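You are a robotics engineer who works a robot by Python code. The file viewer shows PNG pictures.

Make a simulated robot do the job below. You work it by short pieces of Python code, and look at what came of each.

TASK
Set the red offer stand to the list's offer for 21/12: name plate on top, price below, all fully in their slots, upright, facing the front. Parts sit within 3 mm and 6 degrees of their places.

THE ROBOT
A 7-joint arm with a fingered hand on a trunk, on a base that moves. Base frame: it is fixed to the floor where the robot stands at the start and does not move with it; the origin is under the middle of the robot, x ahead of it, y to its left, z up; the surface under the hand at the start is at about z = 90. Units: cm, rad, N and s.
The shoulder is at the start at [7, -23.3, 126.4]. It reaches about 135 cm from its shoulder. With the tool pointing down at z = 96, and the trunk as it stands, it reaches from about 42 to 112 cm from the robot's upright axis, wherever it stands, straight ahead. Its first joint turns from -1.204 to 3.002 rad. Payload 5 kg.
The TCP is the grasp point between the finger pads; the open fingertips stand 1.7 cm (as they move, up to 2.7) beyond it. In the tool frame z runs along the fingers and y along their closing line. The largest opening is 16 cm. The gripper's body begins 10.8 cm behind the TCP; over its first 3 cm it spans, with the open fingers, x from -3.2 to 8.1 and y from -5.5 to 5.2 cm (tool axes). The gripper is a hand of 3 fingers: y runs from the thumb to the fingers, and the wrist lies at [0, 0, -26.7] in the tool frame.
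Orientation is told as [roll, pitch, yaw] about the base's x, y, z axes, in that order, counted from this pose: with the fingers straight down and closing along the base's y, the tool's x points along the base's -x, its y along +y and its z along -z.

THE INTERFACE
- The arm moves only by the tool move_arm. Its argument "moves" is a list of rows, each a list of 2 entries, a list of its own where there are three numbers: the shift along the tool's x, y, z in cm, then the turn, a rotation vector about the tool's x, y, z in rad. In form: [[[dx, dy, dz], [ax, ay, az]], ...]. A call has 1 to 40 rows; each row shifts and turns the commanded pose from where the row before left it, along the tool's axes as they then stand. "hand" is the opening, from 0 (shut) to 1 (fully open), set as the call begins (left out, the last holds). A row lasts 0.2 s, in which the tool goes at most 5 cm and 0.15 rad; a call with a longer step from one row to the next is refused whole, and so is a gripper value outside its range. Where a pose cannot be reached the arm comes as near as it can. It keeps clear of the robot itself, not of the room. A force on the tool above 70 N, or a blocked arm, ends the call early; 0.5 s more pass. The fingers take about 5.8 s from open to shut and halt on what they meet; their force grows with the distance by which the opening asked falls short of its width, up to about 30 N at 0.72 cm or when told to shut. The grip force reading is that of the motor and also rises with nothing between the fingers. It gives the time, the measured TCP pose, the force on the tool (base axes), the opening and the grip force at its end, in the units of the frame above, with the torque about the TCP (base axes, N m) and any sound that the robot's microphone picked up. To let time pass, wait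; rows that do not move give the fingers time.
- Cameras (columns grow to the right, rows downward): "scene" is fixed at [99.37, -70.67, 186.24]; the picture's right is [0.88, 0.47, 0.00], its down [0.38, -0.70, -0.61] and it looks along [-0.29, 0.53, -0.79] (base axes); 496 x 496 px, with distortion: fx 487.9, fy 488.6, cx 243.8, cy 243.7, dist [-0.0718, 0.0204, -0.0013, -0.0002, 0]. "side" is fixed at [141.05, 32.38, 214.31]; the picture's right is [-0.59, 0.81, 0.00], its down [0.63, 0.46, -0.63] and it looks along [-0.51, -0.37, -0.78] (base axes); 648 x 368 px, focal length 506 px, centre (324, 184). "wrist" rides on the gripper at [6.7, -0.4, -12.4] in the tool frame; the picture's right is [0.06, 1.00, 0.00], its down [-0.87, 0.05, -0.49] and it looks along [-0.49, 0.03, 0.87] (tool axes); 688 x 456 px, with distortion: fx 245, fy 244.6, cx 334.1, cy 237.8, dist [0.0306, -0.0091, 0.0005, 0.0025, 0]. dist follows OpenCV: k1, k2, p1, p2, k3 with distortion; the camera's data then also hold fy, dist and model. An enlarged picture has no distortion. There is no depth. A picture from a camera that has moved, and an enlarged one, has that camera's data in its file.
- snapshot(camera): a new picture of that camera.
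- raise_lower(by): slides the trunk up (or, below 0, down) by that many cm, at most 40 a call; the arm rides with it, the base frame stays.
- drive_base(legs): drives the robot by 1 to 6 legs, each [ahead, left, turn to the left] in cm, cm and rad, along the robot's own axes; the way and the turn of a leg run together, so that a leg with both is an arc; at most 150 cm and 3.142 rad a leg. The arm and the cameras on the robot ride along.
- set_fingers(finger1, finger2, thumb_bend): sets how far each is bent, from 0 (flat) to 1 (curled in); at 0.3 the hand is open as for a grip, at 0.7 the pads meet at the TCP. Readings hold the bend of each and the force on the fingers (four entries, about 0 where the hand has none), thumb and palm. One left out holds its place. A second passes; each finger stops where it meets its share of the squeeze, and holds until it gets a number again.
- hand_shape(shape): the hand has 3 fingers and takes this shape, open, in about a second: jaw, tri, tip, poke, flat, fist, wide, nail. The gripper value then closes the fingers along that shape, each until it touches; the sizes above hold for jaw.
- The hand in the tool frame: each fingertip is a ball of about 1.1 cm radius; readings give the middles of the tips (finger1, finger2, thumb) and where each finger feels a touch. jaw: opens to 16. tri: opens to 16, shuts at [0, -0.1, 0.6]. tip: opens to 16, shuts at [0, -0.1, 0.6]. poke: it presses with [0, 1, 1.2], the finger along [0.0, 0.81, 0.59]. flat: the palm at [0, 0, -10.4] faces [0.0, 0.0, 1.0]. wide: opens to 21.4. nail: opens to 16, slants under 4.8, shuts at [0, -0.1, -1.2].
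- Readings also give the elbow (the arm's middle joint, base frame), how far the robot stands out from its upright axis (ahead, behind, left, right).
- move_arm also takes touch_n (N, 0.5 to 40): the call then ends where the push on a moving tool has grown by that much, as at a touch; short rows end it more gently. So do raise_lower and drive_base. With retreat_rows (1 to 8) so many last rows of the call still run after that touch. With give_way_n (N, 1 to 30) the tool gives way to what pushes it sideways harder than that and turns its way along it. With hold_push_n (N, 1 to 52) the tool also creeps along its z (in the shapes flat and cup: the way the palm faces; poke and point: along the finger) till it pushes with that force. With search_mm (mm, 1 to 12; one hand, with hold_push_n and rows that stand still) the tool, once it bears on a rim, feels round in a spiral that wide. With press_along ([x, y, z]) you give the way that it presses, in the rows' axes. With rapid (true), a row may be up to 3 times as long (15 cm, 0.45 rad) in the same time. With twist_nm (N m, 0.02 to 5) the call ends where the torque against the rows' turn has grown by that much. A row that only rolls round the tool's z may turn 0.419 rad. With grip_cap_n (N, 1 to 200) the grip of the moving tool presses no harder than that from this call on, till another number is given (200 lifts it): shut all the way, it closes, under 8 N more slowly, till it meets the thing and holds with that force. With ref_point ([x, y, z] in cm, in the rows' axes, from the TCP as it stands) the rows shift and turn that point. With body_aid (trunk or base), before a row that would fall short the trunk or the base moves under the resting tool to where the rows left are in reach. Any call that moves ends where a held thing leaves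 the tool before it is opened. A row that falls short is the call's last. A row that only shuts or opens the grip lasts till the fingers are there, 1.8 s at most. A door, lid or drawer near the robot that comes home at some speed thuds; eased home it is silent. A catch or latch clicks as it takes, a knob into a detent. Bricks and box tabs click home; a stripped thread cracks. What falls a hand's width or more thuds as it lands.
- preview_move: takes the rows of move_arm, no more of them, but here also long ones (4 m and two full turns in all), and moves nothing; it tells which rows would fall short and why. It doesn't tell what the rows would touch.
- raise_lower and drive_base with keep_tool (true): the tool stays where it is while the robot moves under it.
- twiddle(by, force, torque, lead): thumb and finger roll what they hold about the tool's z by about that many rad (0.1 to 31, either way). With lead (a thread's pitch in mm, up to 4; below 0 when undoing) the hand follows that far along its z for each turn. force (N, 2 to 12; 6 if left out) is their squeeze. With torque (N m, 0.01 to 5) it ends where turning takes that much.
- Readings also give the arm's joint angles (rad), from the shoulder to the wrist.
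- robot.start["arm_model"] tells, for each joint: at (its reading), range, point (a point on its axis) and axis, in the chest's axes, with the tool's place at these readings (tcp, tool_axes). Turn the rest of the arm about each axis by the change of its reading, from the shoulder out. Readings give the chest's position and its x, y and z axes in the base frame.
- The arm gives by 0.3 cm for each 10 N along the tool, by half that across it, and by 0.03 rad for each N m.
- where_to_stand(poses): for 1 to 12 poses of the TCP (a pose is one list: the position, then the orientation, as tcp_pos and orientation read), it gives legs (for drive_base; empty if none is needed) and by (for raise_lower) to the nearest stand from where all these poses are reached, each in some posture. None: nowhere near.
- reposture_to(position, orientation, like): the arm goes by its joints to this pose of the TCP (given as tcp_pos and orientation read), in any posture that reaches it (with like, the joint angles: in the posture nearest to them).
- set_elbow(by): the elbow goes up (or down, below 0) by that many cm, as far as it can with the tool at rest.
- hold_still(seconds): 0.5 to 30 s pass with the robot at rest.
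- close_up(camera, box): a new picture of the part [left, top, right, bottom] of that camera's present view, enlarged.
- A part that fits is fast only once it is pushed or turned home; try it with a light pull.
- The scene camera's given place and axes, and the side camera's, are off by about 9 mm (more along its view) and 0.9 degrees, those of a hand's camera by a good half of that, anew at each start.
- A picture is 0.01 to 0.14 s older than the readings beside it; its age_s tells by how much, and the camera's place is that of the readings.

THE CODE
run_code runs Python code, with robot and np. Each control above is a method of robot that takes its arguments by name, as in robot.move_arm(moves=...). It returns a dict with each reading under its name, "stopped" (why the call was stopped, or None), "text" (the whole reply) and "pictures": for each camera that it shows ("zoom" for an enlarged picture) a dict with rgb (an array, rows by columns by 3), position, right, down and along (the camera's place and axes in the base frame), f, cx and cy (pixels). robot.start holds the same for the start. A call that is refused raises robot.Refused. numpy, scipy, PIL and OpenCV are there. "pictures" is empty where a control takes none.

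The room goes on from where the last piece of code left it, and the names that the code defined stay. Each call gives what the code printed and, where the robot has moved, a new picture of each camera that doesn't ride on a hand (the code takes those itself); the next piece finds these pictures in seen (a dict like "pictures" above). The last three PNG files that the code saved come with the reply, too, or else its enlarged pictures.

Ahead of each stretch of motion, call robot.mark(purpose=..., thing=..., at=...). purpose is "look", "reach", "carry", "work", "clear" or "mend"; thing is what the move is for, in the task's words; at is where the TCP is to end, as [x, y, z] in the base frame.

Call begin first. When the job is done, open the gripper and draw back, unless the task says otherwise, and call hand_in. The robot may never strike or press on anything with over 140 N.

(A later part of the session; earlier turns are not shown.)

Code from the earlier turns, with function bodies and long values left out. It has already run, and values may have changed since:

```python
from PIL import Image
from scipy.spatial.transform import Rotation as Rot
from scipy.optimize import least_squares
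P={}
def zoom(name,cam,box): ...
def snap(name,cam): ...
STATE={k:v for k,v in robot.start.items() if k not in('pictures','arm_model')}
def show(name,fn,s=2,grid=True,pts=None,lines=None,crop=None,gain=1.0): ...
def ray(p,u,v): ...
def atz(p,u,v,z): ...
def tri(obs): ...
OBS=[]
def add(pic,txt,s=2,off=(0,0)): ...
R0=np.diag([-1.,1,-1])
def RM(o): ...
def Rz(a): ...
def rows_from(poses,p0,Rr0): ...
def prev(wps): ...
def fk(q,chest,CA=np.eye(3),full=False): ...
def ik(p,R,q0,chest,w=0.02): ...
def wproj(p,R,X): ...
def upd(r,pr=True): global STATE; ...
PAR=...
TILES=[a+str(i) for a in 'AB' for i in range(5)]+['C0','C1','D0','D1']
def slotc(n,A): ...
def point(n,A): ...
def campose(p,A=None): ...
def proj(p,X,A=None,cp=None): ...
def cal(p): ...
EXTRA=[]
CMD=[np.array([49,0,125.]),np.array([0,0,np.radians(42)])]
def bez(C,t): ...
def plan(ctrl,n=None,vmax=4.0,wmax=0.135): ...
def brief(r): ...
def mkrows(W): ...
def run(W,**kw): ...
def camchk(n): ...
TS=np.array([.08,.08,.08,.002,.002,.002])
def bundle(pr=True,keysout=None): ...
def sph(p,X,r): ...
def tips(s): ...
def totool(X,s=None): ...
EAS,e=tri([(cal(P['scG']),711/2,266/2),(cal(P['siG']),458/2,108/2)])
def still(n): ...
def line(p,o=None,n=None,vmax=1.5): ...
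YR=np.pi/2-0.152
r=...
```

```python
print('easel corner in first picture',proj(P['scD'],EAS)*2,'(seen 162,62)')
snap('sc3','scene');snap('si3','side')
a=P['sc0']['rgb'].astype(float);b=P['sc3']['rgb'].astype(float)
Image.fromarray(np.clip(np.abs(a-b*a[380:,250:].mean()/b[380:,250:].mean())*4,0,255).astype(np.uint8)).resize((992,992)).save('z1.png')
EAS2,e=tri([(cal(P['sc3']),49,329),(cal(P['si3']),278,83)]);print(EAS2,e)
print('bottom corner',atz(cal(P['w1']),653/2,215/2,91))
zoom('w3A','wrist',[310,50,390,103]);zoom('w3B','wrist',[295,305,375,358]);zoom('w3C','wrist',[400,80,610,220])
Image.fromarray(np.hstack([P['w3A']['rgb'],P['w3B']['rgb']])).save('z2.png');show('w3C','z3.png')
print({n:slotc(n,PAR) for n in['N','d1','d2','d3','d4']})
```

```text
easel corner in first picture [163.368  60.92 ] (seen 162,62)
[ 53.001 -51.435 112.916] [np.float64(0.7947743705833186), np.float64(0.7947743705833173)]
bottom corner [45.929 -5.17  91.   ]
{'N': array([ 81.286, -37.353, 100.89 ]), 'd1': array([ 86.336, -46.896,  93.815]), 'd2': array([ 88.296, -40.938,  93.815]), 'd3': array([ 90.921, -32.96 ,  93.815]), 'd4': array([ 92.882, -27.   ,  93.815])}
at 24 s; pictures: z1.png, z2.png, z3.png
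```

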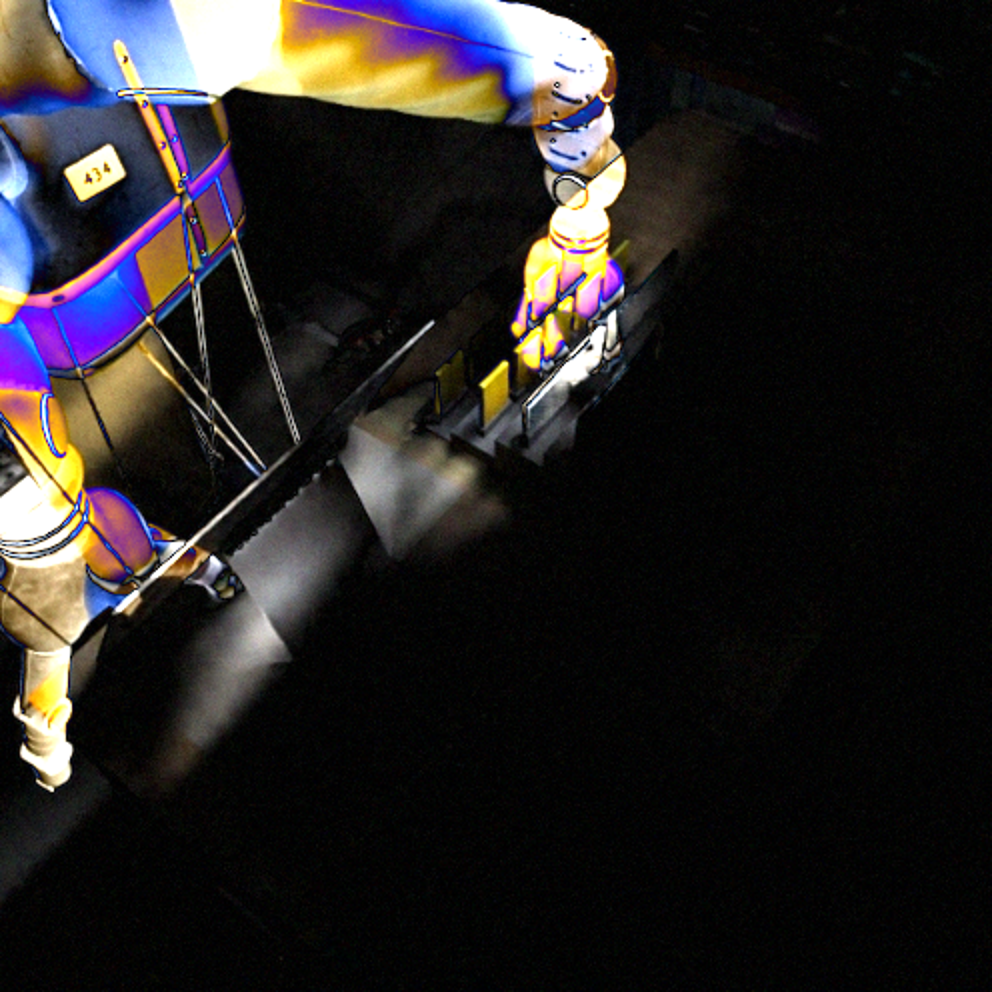

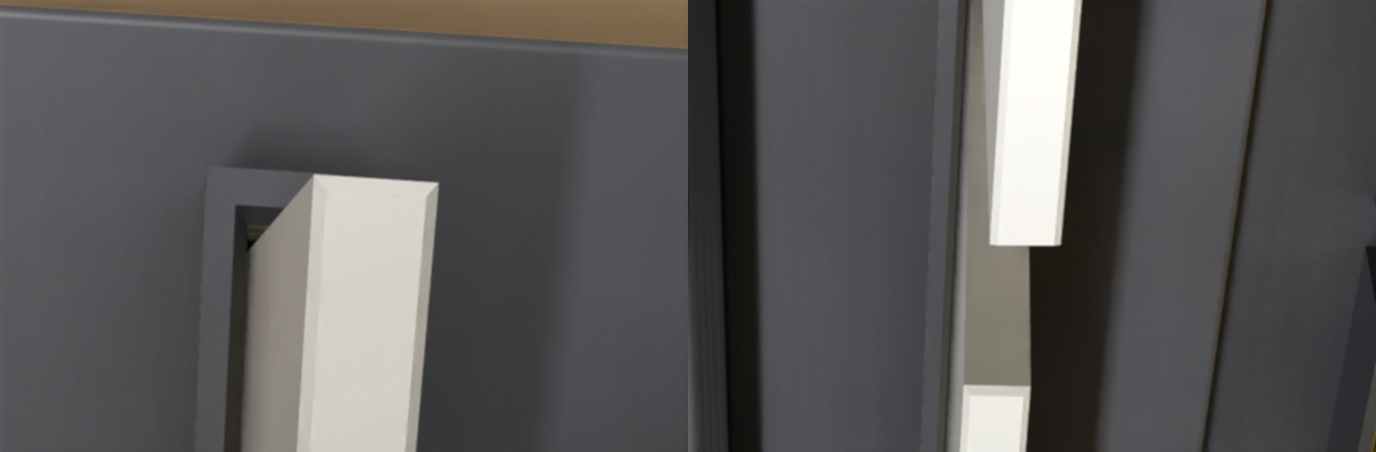

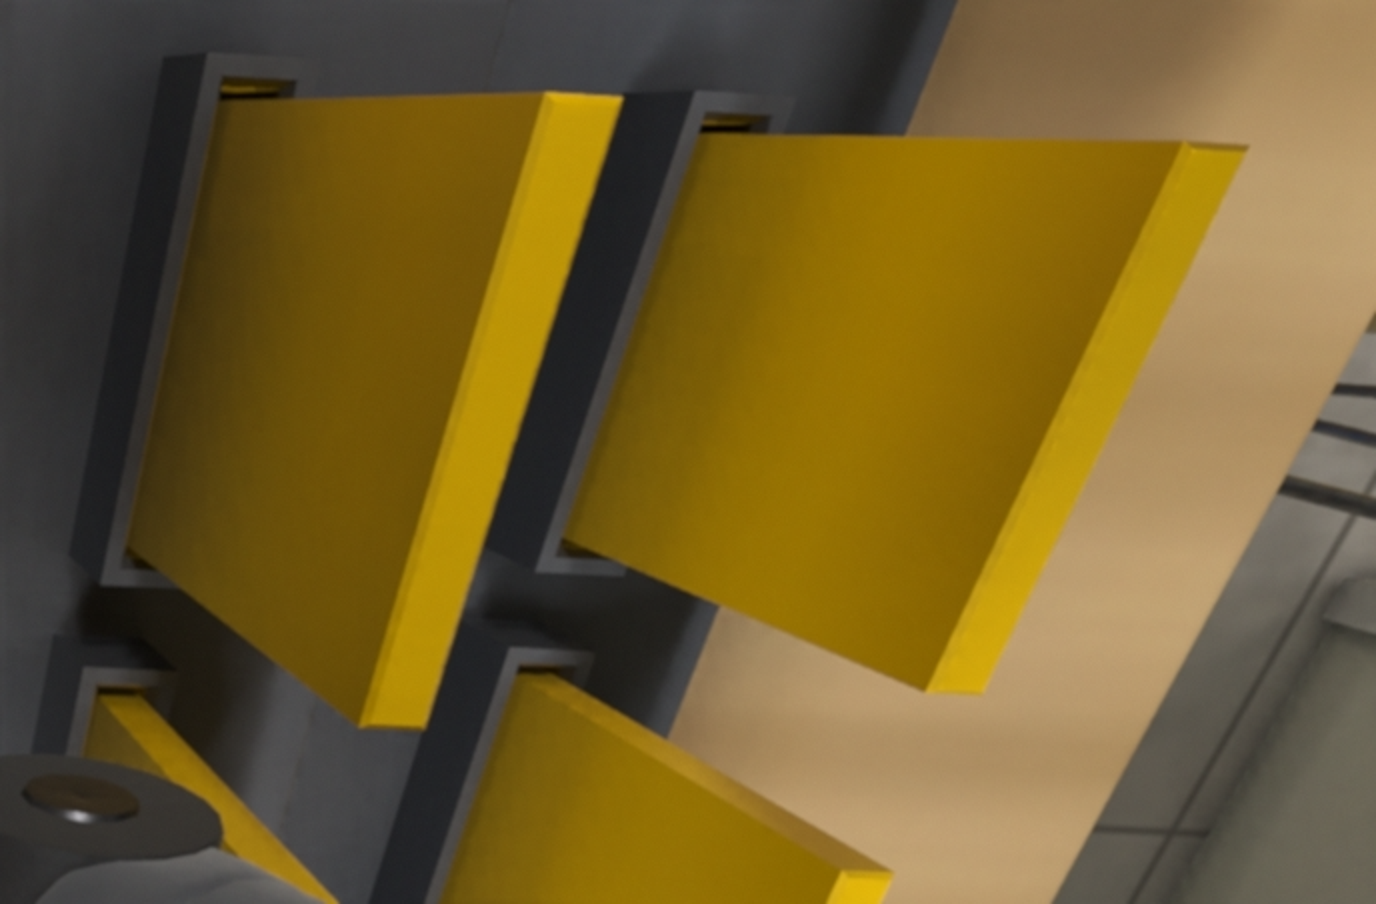

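```python
add('w3C','B0 fl 545 91 bl 624 96 fr 360 727 br 425 729; A0 fl 1186 141 bl 1250 146 fr 927 692 br 982 694; A1 fl 839 870 bl 893 871; sB0 fl 207 52 fl0 163 58')
add('w3A','sC0 fl 207 167',s=1);add('w3B','C1 fl 275 385 bl 342 387',s=1)
def plan2(segs,n=None,vmax=4.0,wmax=0.135,ramp=4):
    c=np.r_[CMD[0],CMD[1]];Bs=[];vm=[]
    for s in segs:
        v=vmax
        if isinstance(s,tuple): s,v=s
        C=[c]+[np.array(a,float) for a in s];Bs.append(bez(C,np.linspace(0,1,300))[(1 if Bs else 0):]);c=C[-1];vm+=[v]*299
    B=np.vstack(Bs);d=np.diff(B,axis=0)
    ds=np.maximum(np.linalg.norm(d[:,:3],axis=1)/np.array(vm),np.linalg.norm(d[:,3:],axis=1)/wmax)+1e-9;S=np.r_[0,np.cumsum(ds)]
    n=max(n or 0,int(np.ceil(S[-1]+ramp-1)))
    v=np.minimum(1,np.minimum(np.arange(1,n+1),np.arange(n,0,-1))/float(ramp));s=np.cumsum(v)/v.sum()*S[-1]
    return np.stack([np.interp(s,S,B[:,i]) for i in range(6)],1)
from scipy.spatial import cKDTree
GONE=set();PLACED=set()
def quad(a,b,c,d,n=30,m=12):
    a,b,c,d=[np.array(x,float) for x in(a,b,c,d)]
    return np.array([(a*(1-s)+b*s)*(1-t)+(c*(1-s)+d*s)*t for s in np.linspace(0,1,n) for t in np.linspace(0,1,m)])
def obstacles():
    O={};e2=EAS+45*np.array([-.152,-.988,0]);b=np.array([45.93,-5.17,91]);O['easel']=quad(EAS,e2,b,b+(e2-EAS),60,50)
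    for n in TILES:
        if n in GONE: continue
        a=(point(n+'.bl',PAR)+point(n+'.fl',PAR))/2;b=(point(n+'.br',PAR)+point(n+'.fr',PAR))/2;O[n]=quad(a,b,a-[0,0,6],b-[0,0,6])
    u=Rz(PAR['st'][3])[:,1];c=slotc('N',PAR)
    O['Nslot']=quad(c-8.4*u,c+8.4*u,c-8.4*u-[0,0,2],c+8.4*u-[0,0,2]);O['wall']=quad(c-18*u-[0,0,2],c+18*u-[0,0,2],c-18*u-[0,0,9],c+18*u-[0,0,9],60)
    for n in PLACED:
        c=slotc(n,PAR);w,h=(8,4.7) if n=='N' else (2.5,6.4);O['in '+n]=quad(c-w*u,c+w*u,c-w*u+[0,0,h],c+w*u+[0,0,h])
    return {k:cKDTree(v) for k,v in O.items()}
HAND=[([1.5,2,.55],1.1),([-1.5,2,.55],1.1),([0,-2.1,.5],1.1),([0,-3.5,-2.2],1.3),([0,-4.7,-3.9],1.3),([0,-5.9,-5.6],1.6),([1.5,3.8,-1.5],1.4),([-1.5,3.8,-1.5],1.4),([1.5,5.1,-5.6],1.6),([-1.5,5.1,-5.6],1.6),([6.9,-.4,-12.5],1.7),([7.6,-.4,-14],1.7),([0,2.5,-14],3.7),([0,-2.5,-14],3.7),([0,0,-20],3.7)]
def clear(W,held=None):
    O=obstacles();res={}
    pts=list(HAND)
    if held: w,h=held;pts+=[([x,0,z],.3) for x in np.linspace(-w,w,9) for z in(0,h/2,h)]
    Q=np.array([p for p,_ in pts],float);rad=np.array([r for _,r in pts])
    W=np.vstack([np.r_[CMD[0],CMD[1]],W]);W=np.vstack([W[:-1]*(1-t)+W[1:]*t for t in(.25,.5,.75,1)])
    for w in W:
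        X=w[:3]+Q@RM(w[3:]).T
        for k,t in O.items(): res[k]=min(res.get(k,99),(t.query(X)[0]-rad-.3).min())
    return {k:round(float(v),1) for k,v in res.items() if v<4}
YS=-np.pi/2+PAR['st'][3]
GONE.add('C0');x,y,z=CMD[0];c=slotc('N',PAR)
W=plan2([([[x,y,z+2.5,0,0,YR]],1.6),[[x,y,109,0,0,YR]],[[x,y,118,0,0,YR],[85,4,117,0,0,YR-.5],[84,-26,117,0,0,YS+.5],[c[0],c[1],115,0,0,YS],[c[0],c[1],108,0,0,YS]]],wmax=.14)
print(len(W),clear(W,(8,6.2)));pv=robot.preview_move(moves=mkrows(W));print(pv['text'])
if 'every row' in pv['text'] and len(W)<=40 and clear(W,(8,6.2)).get('easel',9)>3:
    robot.mark(purpose='carry',thing='name plate PANETONE',at=[float(c[0]),float(c[1]),105.1])
    r=run(W)
    snap('w4','wrist');show('w4','z1.png')
```

```text
31 {'B0': 2.3, 'B1': 2.2, 'C1': 1.4, 'D0': 0.8, 'Nslot': 0.3, 'wall': 2.3}
every row is in reach
fingertips at the last pose, as now bent (base frame): [[82.9, -36.2, 107.5], [82.0, -39.1, 107.5], [80.2, -36.9, 107.6]]
t 30.7 stopped None | tcp [81.2, -37.33, 107.82] [-0.001, 0.002, -1.885] | cmd [ 81.286 -37.353 108.   ] [ 0.     0.    -1.889]
  F [-1.1, -0.2, -0.2] M [-0.04, 0.03, 0.01] open 0.4 grip 19.8 [8.8, 8.7, 0.0, 0.0, 17.5, 0.0] [[1.53, 1.21, 0.46], [-1.51, 1.19, 0.55], [0.05, -1.16, 0.35]]
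  q [2.025, 0.77, -2.173, 1.66, -1.269, 0.291, 2.723] chest [0.61, -0.65, 138.42]
   {'touch': [[1.55, 0.33, 0.52], [-1.55, 0.32, 0.48], [0.04, -0.12, 0.45]], "joints allow a turn about the tool's z of": [0.349, -5.76]}
at 31 s; pictures: scene, side, z1.png
```

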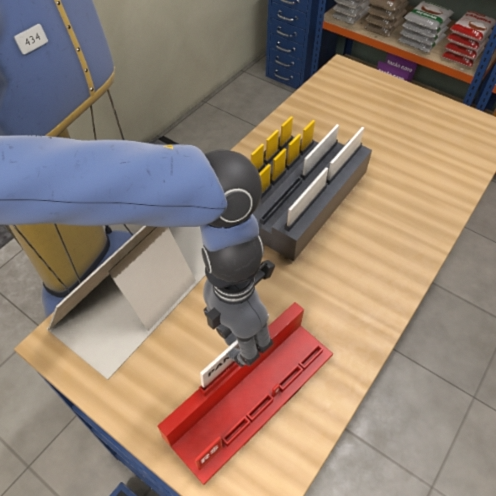

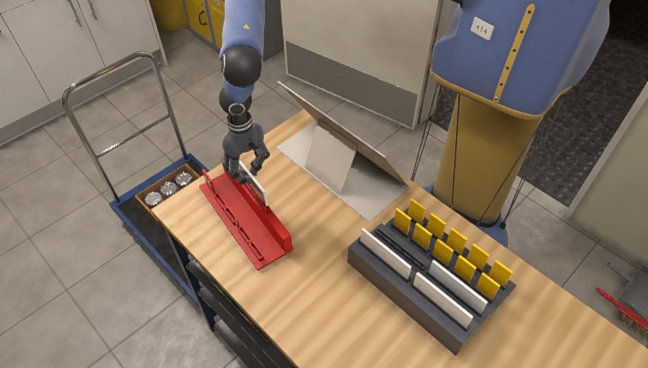

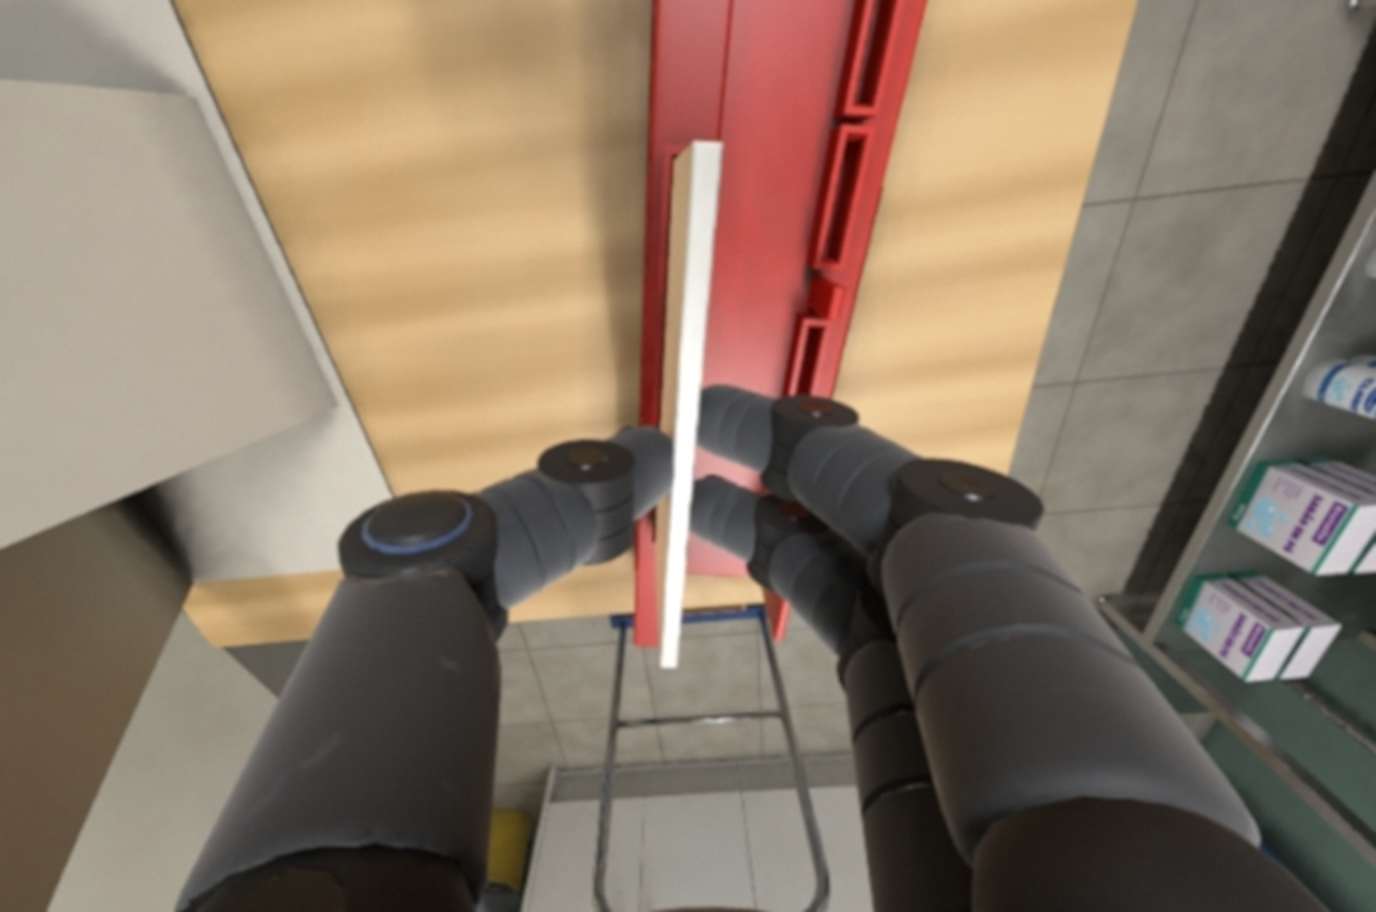

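```python
zoom('w4A','wrist',[310,50,390,103]);zoom('w4B','wrist',[275,260,395,340]);zoom('w4C','wrist',[290,30,500,170])
Image.fromarray(np.vstack([np.hstack([P['w4A']['rgb'],P['w4B']['rgb']]),np.array(Image.fromarray(P['w4C']['rgb']).resize((1376,904),Image.BICUBIC))])).save('z1.png')
zoom('s4','scene',[185,345,245,405]);show('s4','z2.png')
zoom('i4','side',[205,160,305,217]);show('i4','z3.png')
```

```text
at 31 s; pictures: z1.png, z2.png, z3.png
```

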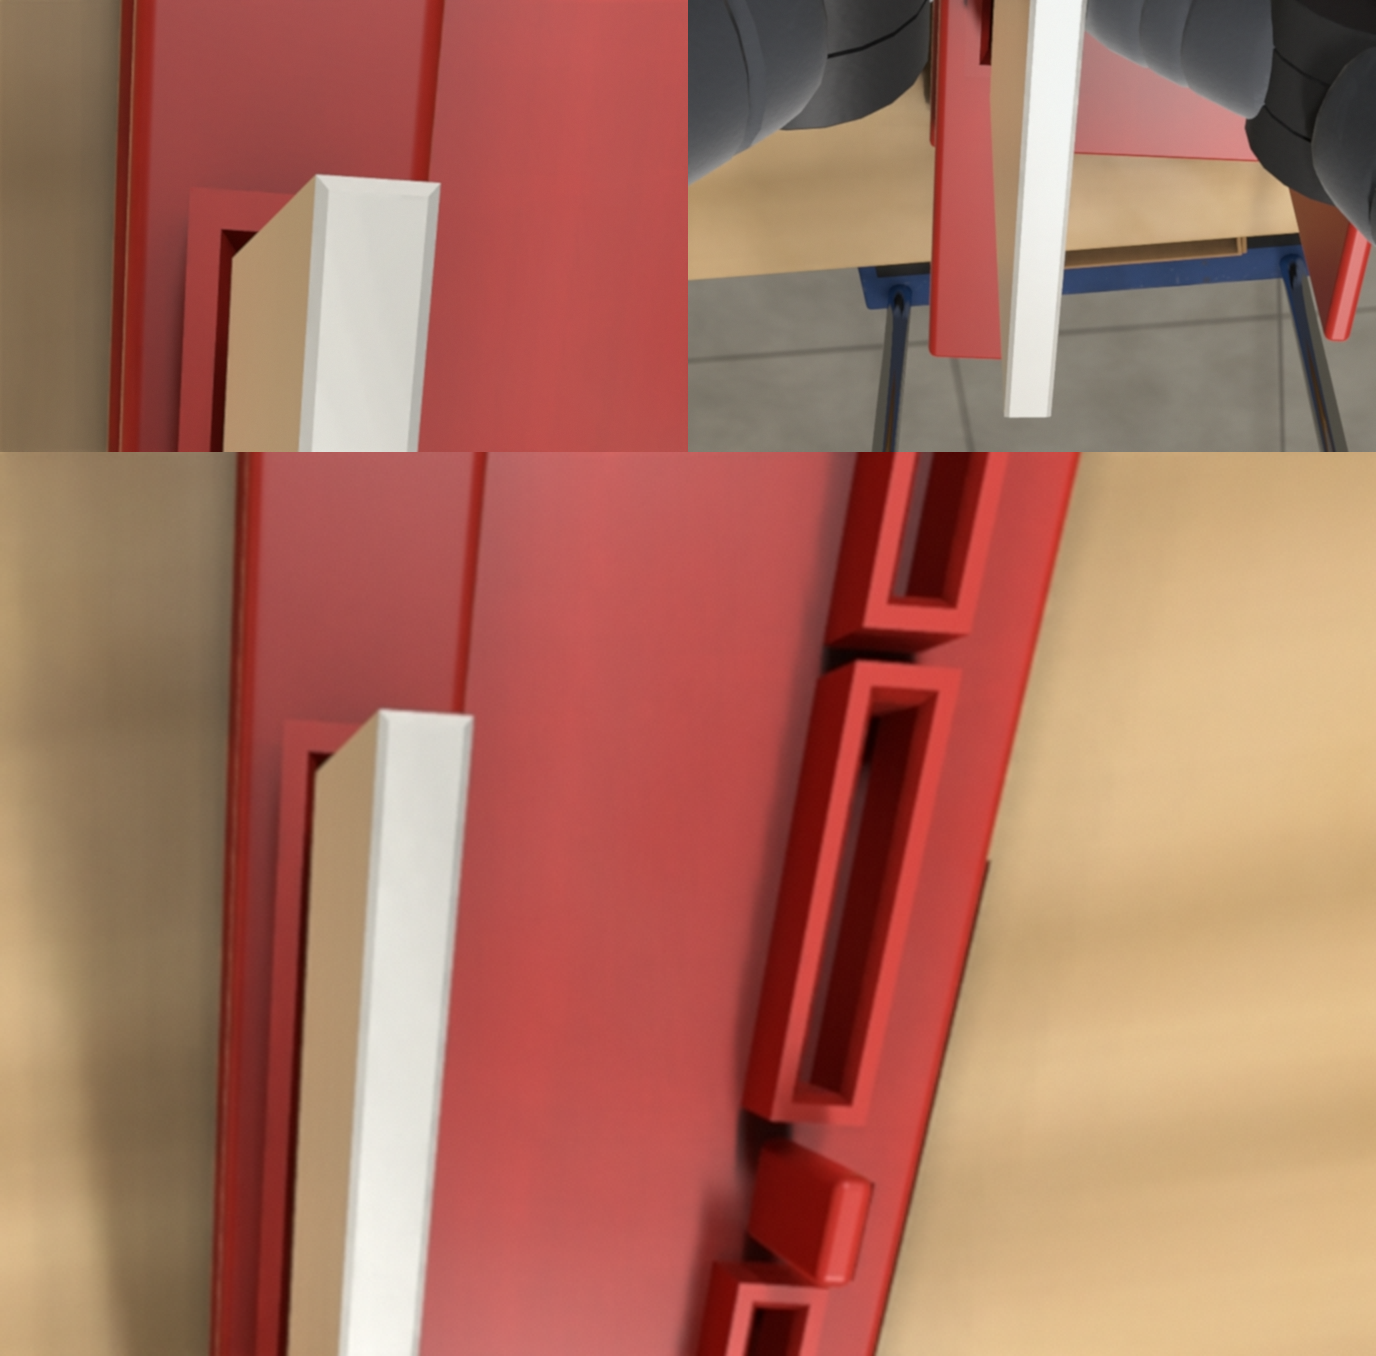

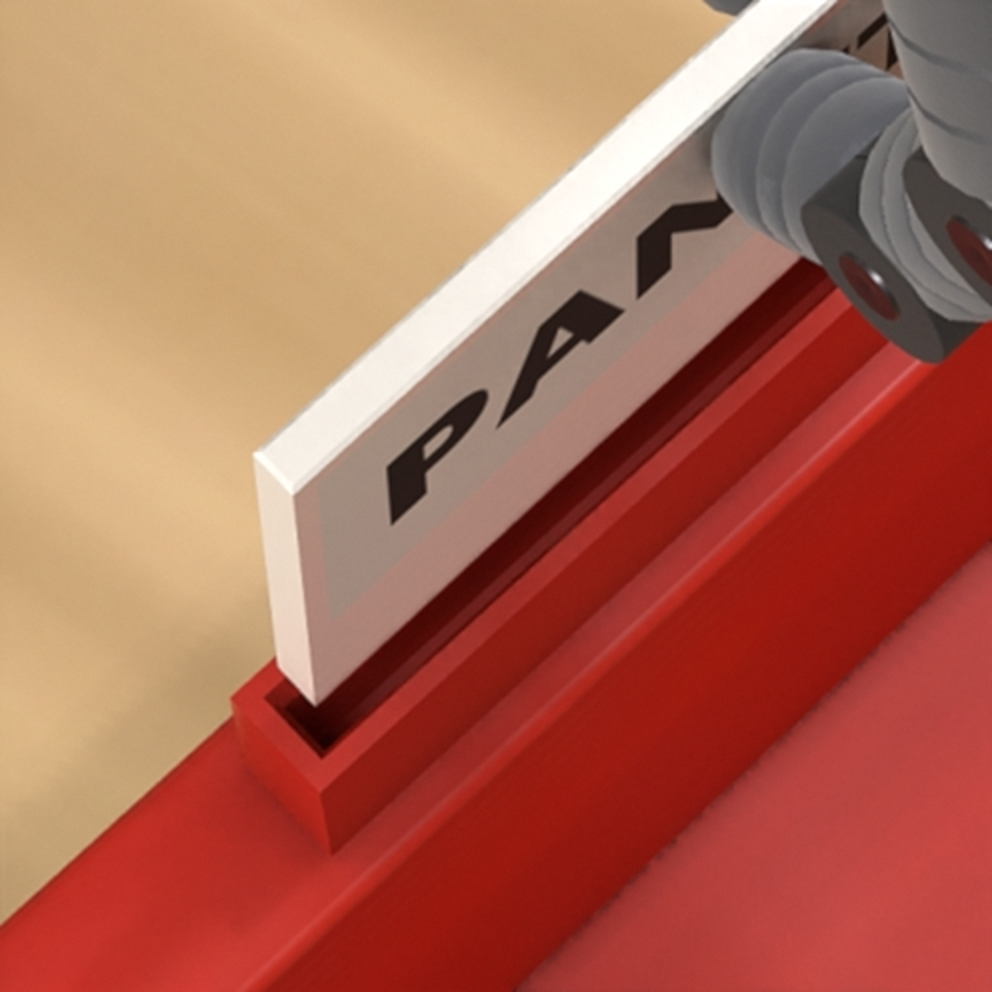

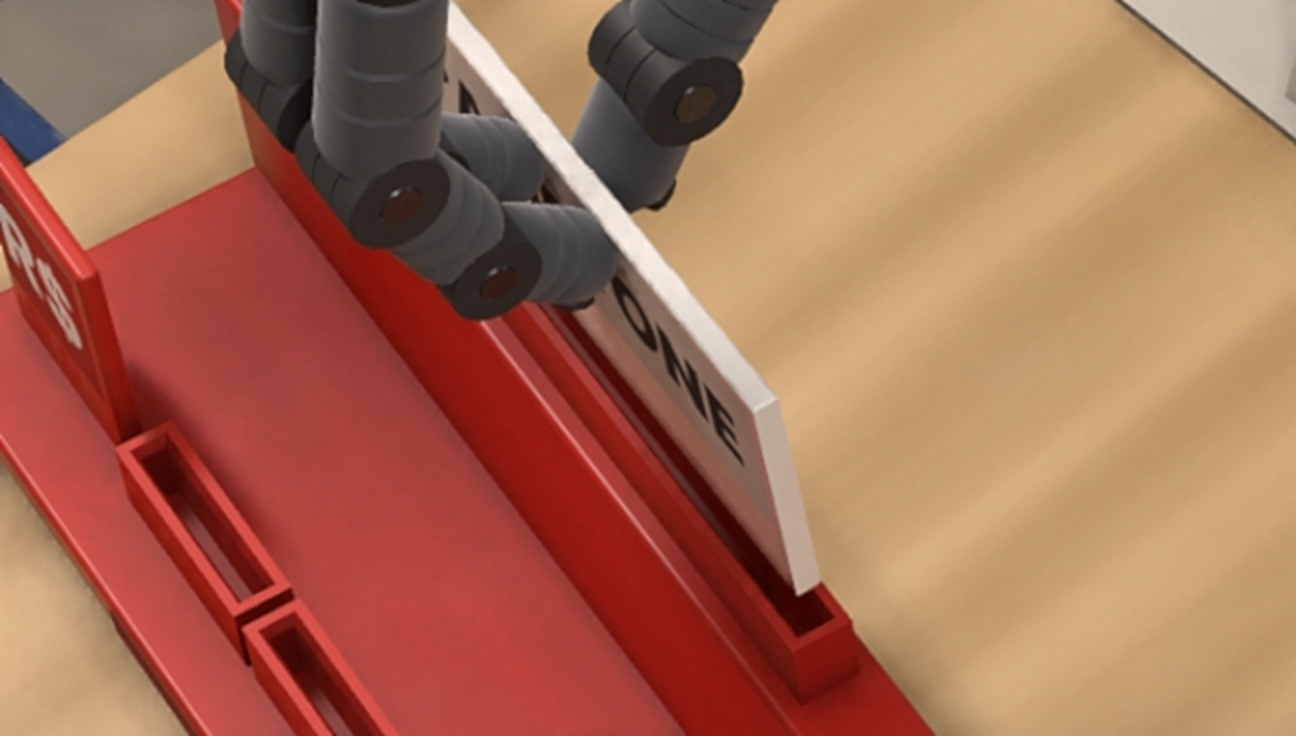

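```python
add('w4A','N br 190 186',s=1)
add('w4C','d4 bl 863 175 fl 971 181; d3 br 856 208 fr 963 217 bl 772 668 fl 867 671; d2 br 737 831 fr 828 835; N br 284 267')
add('s4','N bl 231 698 fl 320 790 fl0 331 853');add('i4','N br 851 620 fr 792 651 fr0 802 703; d1 fl 116 448 bl 170 421 br 292 587 fr 235 618')
sd=bundle()
def fitpart(slot,obs,W,H,fixH=False):
    c=slotc(slot,PAR);RS=Rz(PAR['st'][3]);O=[]
    for pic,s,txt in obs:
        t=txt.split()
        for i in range(0,len(t),3): O.append((pic,t[i],float(t[i+1])/s,float(t[i+2])/s))
    def pt(x,k): return c+RS@(x[:3]+Rot.from_rotvec(x[3:6]).apply([.3 if k[0]=='f' else -.3,W/2 if k[1]=='r' else -W/2,0 if k[-1]=='0' else x[6]]))
    f=lambda x:np.r_[np.concatenate([proj(P[o[0]],pt(x,o[1]))-o[2:4] for o in O]),(x[6]-H)*(100 if fixH else 1)]
    s=least_squares(f,[0,0,1,0,0,0,H]);x=s.x
    print('bottom middle rel. slot mouth (front,along,up)',x[:3],'rot',x[3:6],'deg',np.degrees(x[3:6]),'H',x[6]);print(' res',np.round(s.fun,1));print(' sd',np.sqrt(np.diag(np.linalg.inv(s.jac.T@s.jac))))
    return x
xN=fitpart('N',[('w4A',1,'br 316 174 fr 441 183 br0 232 259'),('w4B',1,'bl 316 417 fl 363 417'),('s4',2,'bl 253 455 fl 293 494 fl0 316 707 bl0 278 668'),('i4',2,'fr 755 412 br 778 399 fr0 797 595 br0 821 582')],16,6.7)
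RS=Rz(PAR['st'][3]);pc=cal(P['w4C']);z=PAR['st'][2]
for u,v in[(871,233),(938,237),(793,651),(852,653)]: print('mouth',RS.T@(atz(pc,u/2,v/2,z)-slotc('d3',PAR)))
print(RS.T@(atz(cal(P['w4A']),221,229,slotc('N',PAR)[2])-slotc('N',PAR)))
camchk('w3');camchk('w4')
```

```text
i4 0.65 ; s4 0.67 ; scA 1.19 [('d1.fl', 2.8)]; scB 0.95 ; scC 0.83 ; scD 0.72 ; scE 0.56 ; scF 0.57 ; siA 0.55 ; siB 0.60 ; siC 0.57 ; siD 0.52 ; siE 0.65 ; siF 0.51 ; w0A 1.18 ; w0B 0.90 ; w1A 1.04 ; w1B 0.59 ; w1C 0.61 ; w2A 0.94 ; w2B 0.63 ; w2C 0.57 ; w3A 0.18 ; w3B 1.44 ; w3C 0.68 ; w4A 0.23 ; w4C 1.27 
c_scene [ 0.876 -0.234  1.421 -0.006  0.008  0.012] [0.137 0.225 0.298 0.001 0.001 0.001]
c_side [ 0.604 -0.086  0.972 -0.002 -0.011 -0.008] [0.191 0.257 0.308 0.001 0.001 0.001]
c_wrist [-0.259 -0.024 -0.511  0.002 -0.001  0.009] [0.047 0.176 0.309 0.001 0.001 0.002]
st [ 89.546 -36.889  93.823  -0.317] [0.066 0.063 0.356 0.002]
sl [ 5.88   1.442 16.837  1.918] [0.01  0.006 0.024 0.017]
sd [-10.463  -4.189   4.195] [0.014 0.01  0.009]
sN [-7.782 -2.989  7.072] [0.013 0.009 0.017]
tile [ 4.983  0.58  15.982] [0.007 0.003 0.02 ]
rz [ 99.708 101.699 103.168 105.659] [0.358 0.357 0.356 0.355]
X.easel [64.558 -8.019 90.733] [0.059 0.056 0.361]
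A0 [56.801  2.598 -0.151] [0.06  0.054 0.002]
A1 [57.883  9.485 -0.15 ] [0.067 0.059 0.004]
A3 [60.007 23.303 -0.154] [0.084 0.07  0.005]
B3 [66.689 22.267 -0.152] [0.082 0.068 0.004]
C0 [70.969  5.464 -0.153] [0.062 0.055 0.002]
t_0.0 [-0.036 -0.023  0.009 -0.001 -0.    -0.   ] [0.068 0.066 0.058 0.001 0.001 0.001]
t_14.5 [ 0.055 -0.033 -0.015 -0.    -0.001  0.001] [0.058 0.06  0.052 0.001 0.001 0.001]
t_19.1 [ 0.015  0.025  0.016 -0.     0.001  0.002] [0.053 0.048 0.044 0.001 0.001 0.001]
t_23.9 [-0.078  0.016 -0.026  0.001  0.001  0.001] [0.054 0.048 0.046 0.001 0.001 0.001]
t_30.7 [ 0.023  0.013  0.004  0.001 -0.    -0.003] [0.075 0.073 0.063 0.002 0.002 0.002]
bottom middle rel. slot mouth (front,along,up) [-0.011 -0.101  1.116] rot [0.001 0.053 0.007] deg [0.057 3.053 0.421] H 6.4981331643705715
 res [ 0.5 -0.3 -0.7 -1.   0.2 -0.6 -0.3  0.7 -1.1  0.3 -0.2  1.3 -0.3  2.6 -1.5  1.2 -1.2  0.9 -1.3  0.6 -0.3 -0.  -0.4 -0.4 -0.4 -0.9 -0.2]
 sd [0.008 0.005 0.034 0.001 0.001 0.001 0.037]
mouth [-0.475  2.67   0.   ]
mouth [0.465 2.679 0.   ]
mouth [-0.438 -2.697  0.   ]
mouth [ 0.483 -2.672  0.   ]
[-0.464  8.153  0.   ]
w3 [ 70.32  -1.23 115.05] [  6.704  -0.344 -12.435] [ 0.    -0.001 -0.001]
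w4 [ 83.06 -30.98 120.36] [  6.639  -0.206 -12.527] [-0.001 -0.003 -0.002]
at 31 s; pictures: none, as the robot has not moved
```

```python
def insert_path(slot,x,depth=2.0,step=0.3,above=0.35,off=(0,0)):
    RS=Rz(PAR['st'][3]);c=slotc(slot,PAR);b=c+RS@x[:3]
    dR=Rot.from_rotvec(-RS@x[3:6]);Rc=RM(CMD[1]);arm=np.array(STATE['tcp_pos'])-b;bias=CMD[0]-np.array(STATE['tcp_pos'])
    def pose(bb,s):
        Q=Rot.from_rotvec(dR.as_rotvec()*s).as_matrix();return np.r_[bb+Q@arm+bias,Rot.from_matrix(Q@Rc@R0.T).as_euler('xyz')]
    above=min(above,x[2]);b1=c+RS@[off[0],off[1],above];W=[]
    for s,sz in [(.25,.1),(.65,.35),(.95,.65),(1,1)]:
        bb=b+(b1-b)*s;bb[2]=b[2]+(b1[2]-b[2])*sz;W.append(pose(bb,s))
    n=int(np.ceil((above+depth-.3)/step))
    for d in list(np.linspace(0,above+depth-.3,n+1)[1:])+[above+depth-.12,above+depth]: W.append(pose(b1-[0,0,d],1))
    return np.array(W)
W=insert_path('N',xN);print(W[[3,-1]])
r=run(W,touch_n=4)
zoom('s5','scene',[185,345,245,405]);show('s5','z2.png')
zoom('i5','side',[205,160,305,217]);show('i5','z3.png')
zoom('w5A','wrist',[310,50,390,103]);zoom('w5B','wrist',[275,260,395,340]);Image.fromarray(np.hstack([P['w5A']['rgb'],P['w5B']['rgb']])).save('z1.png')
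```

```text
[[ 81.037 -37.158 107.226   0.053  -0.001  -1.896]
 [ 81.037 -37.158 104.876   0.053  -0.001  -1.896]]
time: 32.9
tcp_pos: [81.05, -37.12, 106.51]
orientation: [0.052, 0.0, -1.891]
wrist_force: [-0.2, -0.7, -0.7]
wrist_torque: [-0.02, -0.02, -0.01]
opening: 0.35
grip_force: 19.8
shape: jaw
bend: [0.7, 0.7, 0.7]
finger forces: [8.8, 9.2, 0.0, 0.1, 17.9, 0.1]
fingertips: [[1.51, 1.18, 0.59], [-1.53, 1.18, 0.64], [0.05, -1.16, 0.35]]
touch: [[1.54, 0.3, 0.52], [-1.47, 0.39, 0.48], [0.02, -0.16, 0.5]]
joint angles: [2.019, 0.784, -2.18, 1.71, -1.23, 0.216, 2.77]
elbow: [45.74, -60.64, 154.47]
joints allow a turn about the tool's z of: [0.175, -5.76]
trunk travel left (down, up): [-77.4, 16.6]
robot x, y, heading: [0.12, 0.04, 0.001]
stands out: [87.9, 28.0, 28.0, 71.6]
chest position: [0.59, -0.66, 138.43]
chest axes: [[1.0, 0.0001, -0.0046], [-0.0001, 1.0, 0.0046], [0.0046, -0.0046, 1.0]]
stopped in row 9: the force on the tool changed by as much as was asked; the commanded pose now lies on the row's line, as far along as the tool got
t 32.9 stopped stopped in row 9: the force on the tool changed by as much as was asked; the commanded pose now lies on the row's line, as far along as the tool got | tcp [81.05, -37.12, 106.51] [0.052, 0.0, -1.891] | cmd [ 81.05 -37.12 106.51] [ 0.052  0.    -1.891]
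  F [-0.2, -0.7, -0.7] M [-0.02, -0.02, -0.01] open 0.35 grip 19.8 [8.8, 9.2, 0.0, 0.1, 17.9, 0.1] [[1.51, 1.18, 0.59], [-1.53, 1.18, 0.64], [0.05, -1.16, 0.35]]
  q [2.019, 0.784, -2.18, 1.71, -1.23, 0.216, 2.77] chest [0.59, -0.66, 138.43]
   {'touch': [[1.54, 0.3, 0.52], [-1.47, 0.39, 0.48], [0.02, -0.16, 0.5]], "joints allow a turn about the tool's z of": [0.175, -5.76], 'stopped in row 9': "the force on the tool changed by as much as was asked; the commanded pose now lies on the row's line, as far along as the tool got"}
at 33 s; pictures: scene, side, z2.png, z3.png, z1.png
```

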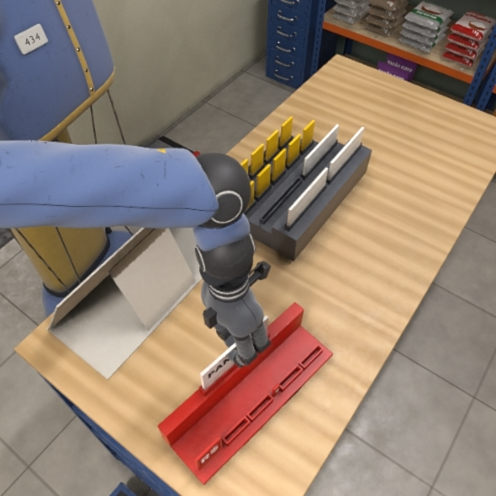

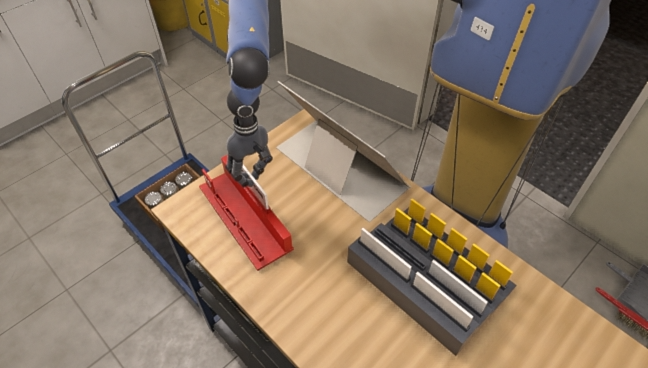

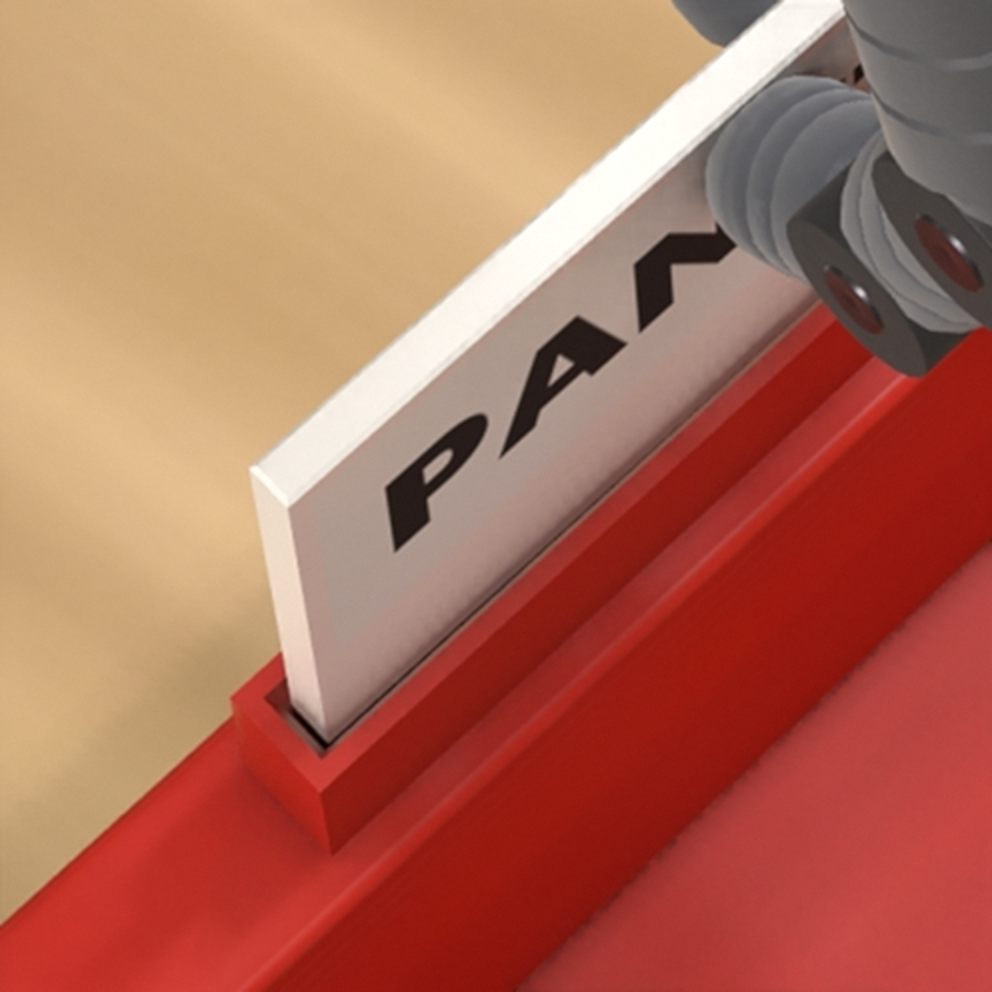

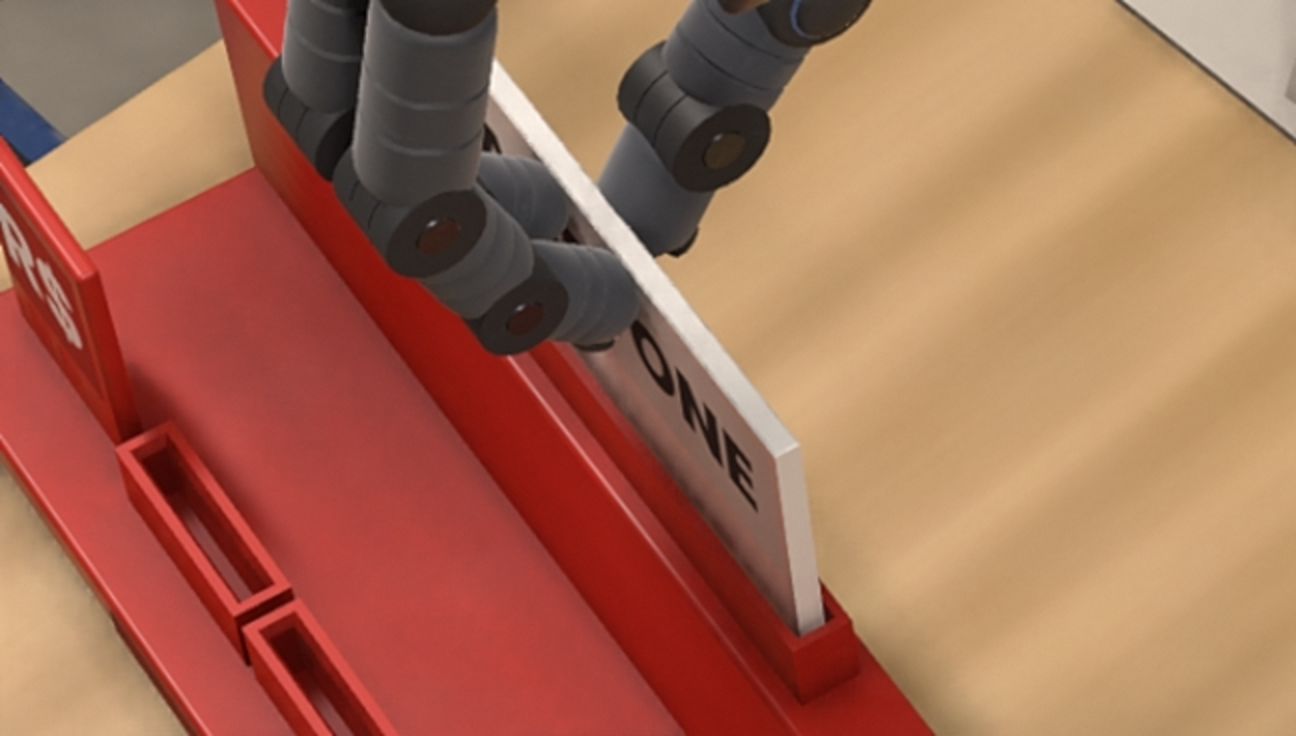

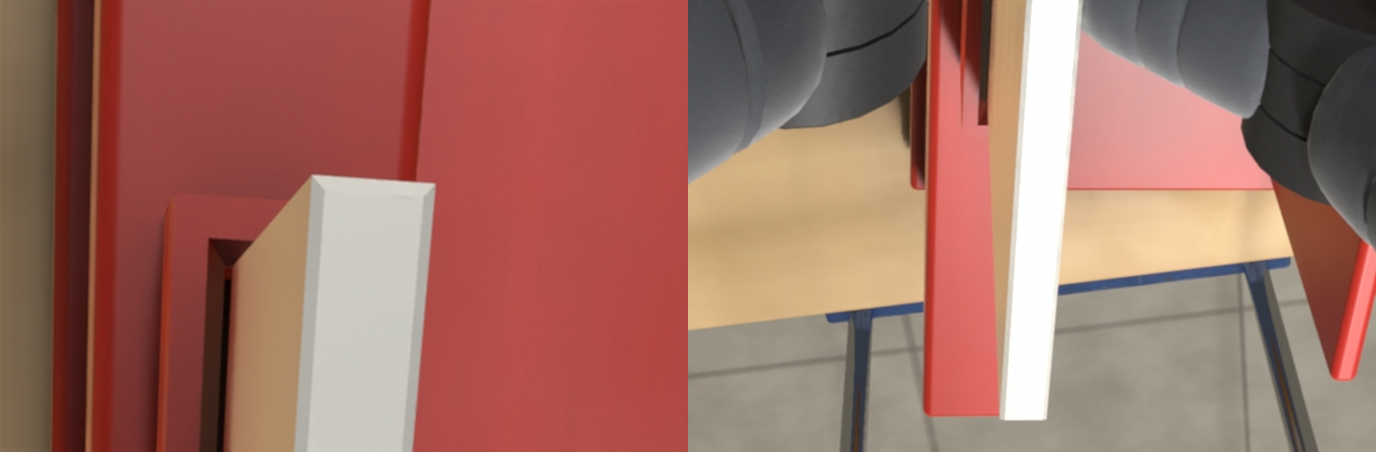

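```python
add('w5A','N br 175 195',s=1)
zoom('w5C','wrist',[290,30,500,170]);show('w5C','z1.png')
x5=fitpart('N',[('w5A',1,'br 311 175 fr 436 183 br0 232 265'),('w5B',1,'bl 312 419 fl 359 419'),('s5',2,'bl 249 469 fl 289 508 fl0 325 742 bl0 288 704'),('i5',2,'fr 776 457 br 799 444')],16,6.5,True)
cN=slotc('N',PAR);RS=Rz(PAR['st'][3])
for nm,pic,u,v,dz in [('outer','w5A',175,195,0),('mouth','w5A',209,238,0),('bevel foot','w5A',225,264,-.4),('plate','w5A',232,265,-.2),('far outer','w5B',273,140,0),('far mouth','w5B',283,126,0),('far plate','w5B',300,128,-.2)]:
    print(nm,RS.T@(atz(cal(P[pic]),u,v,cN[2]+dz)-cN))
zoom('w5D','wrist',[322,65,362,92]);show('w5D','z2.png',gain=1.8)
zoom('s5D','scene',[196,381,212,397]);show('s5D','z3.png',gain=1.5)
```

```text
bottom middle rel. slot mouth (front,along,up) [-0.048  0.027 -0.325] rot [-0.007 -0.005 -0.001] deg [-0.405 -0.313 -0.086] H 6.504401684181422
 res [ 1.  -0.  -1.1  0.1  0.8  0.4  2.9 -1.   2.1 -1.3 -2.4 -1.8 -3.1 -1.3 -0.7 -1.  -0.4 -1.2  1.1 -0.9  2.1 -1.   0.4]
 sd [0.007 0.005 0.014 0.001 0.001 0.001 0.01 ]
outer [-0.802  8.416  0.   ]
mouth [-0.543  8.168  0.   ]
bevel foot [-0.394  8.035 -0.4  ]
plate [-0.353  8.02  -0.2  ]
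far outer [-0.841 -8.574  0.   ]
far mouth [-0.68  -8.268  0.   ]
far plate [-0.378 -8.476 -0.2  ]
at 33 s; pictures: z1.png, z2.png, z3.png
```

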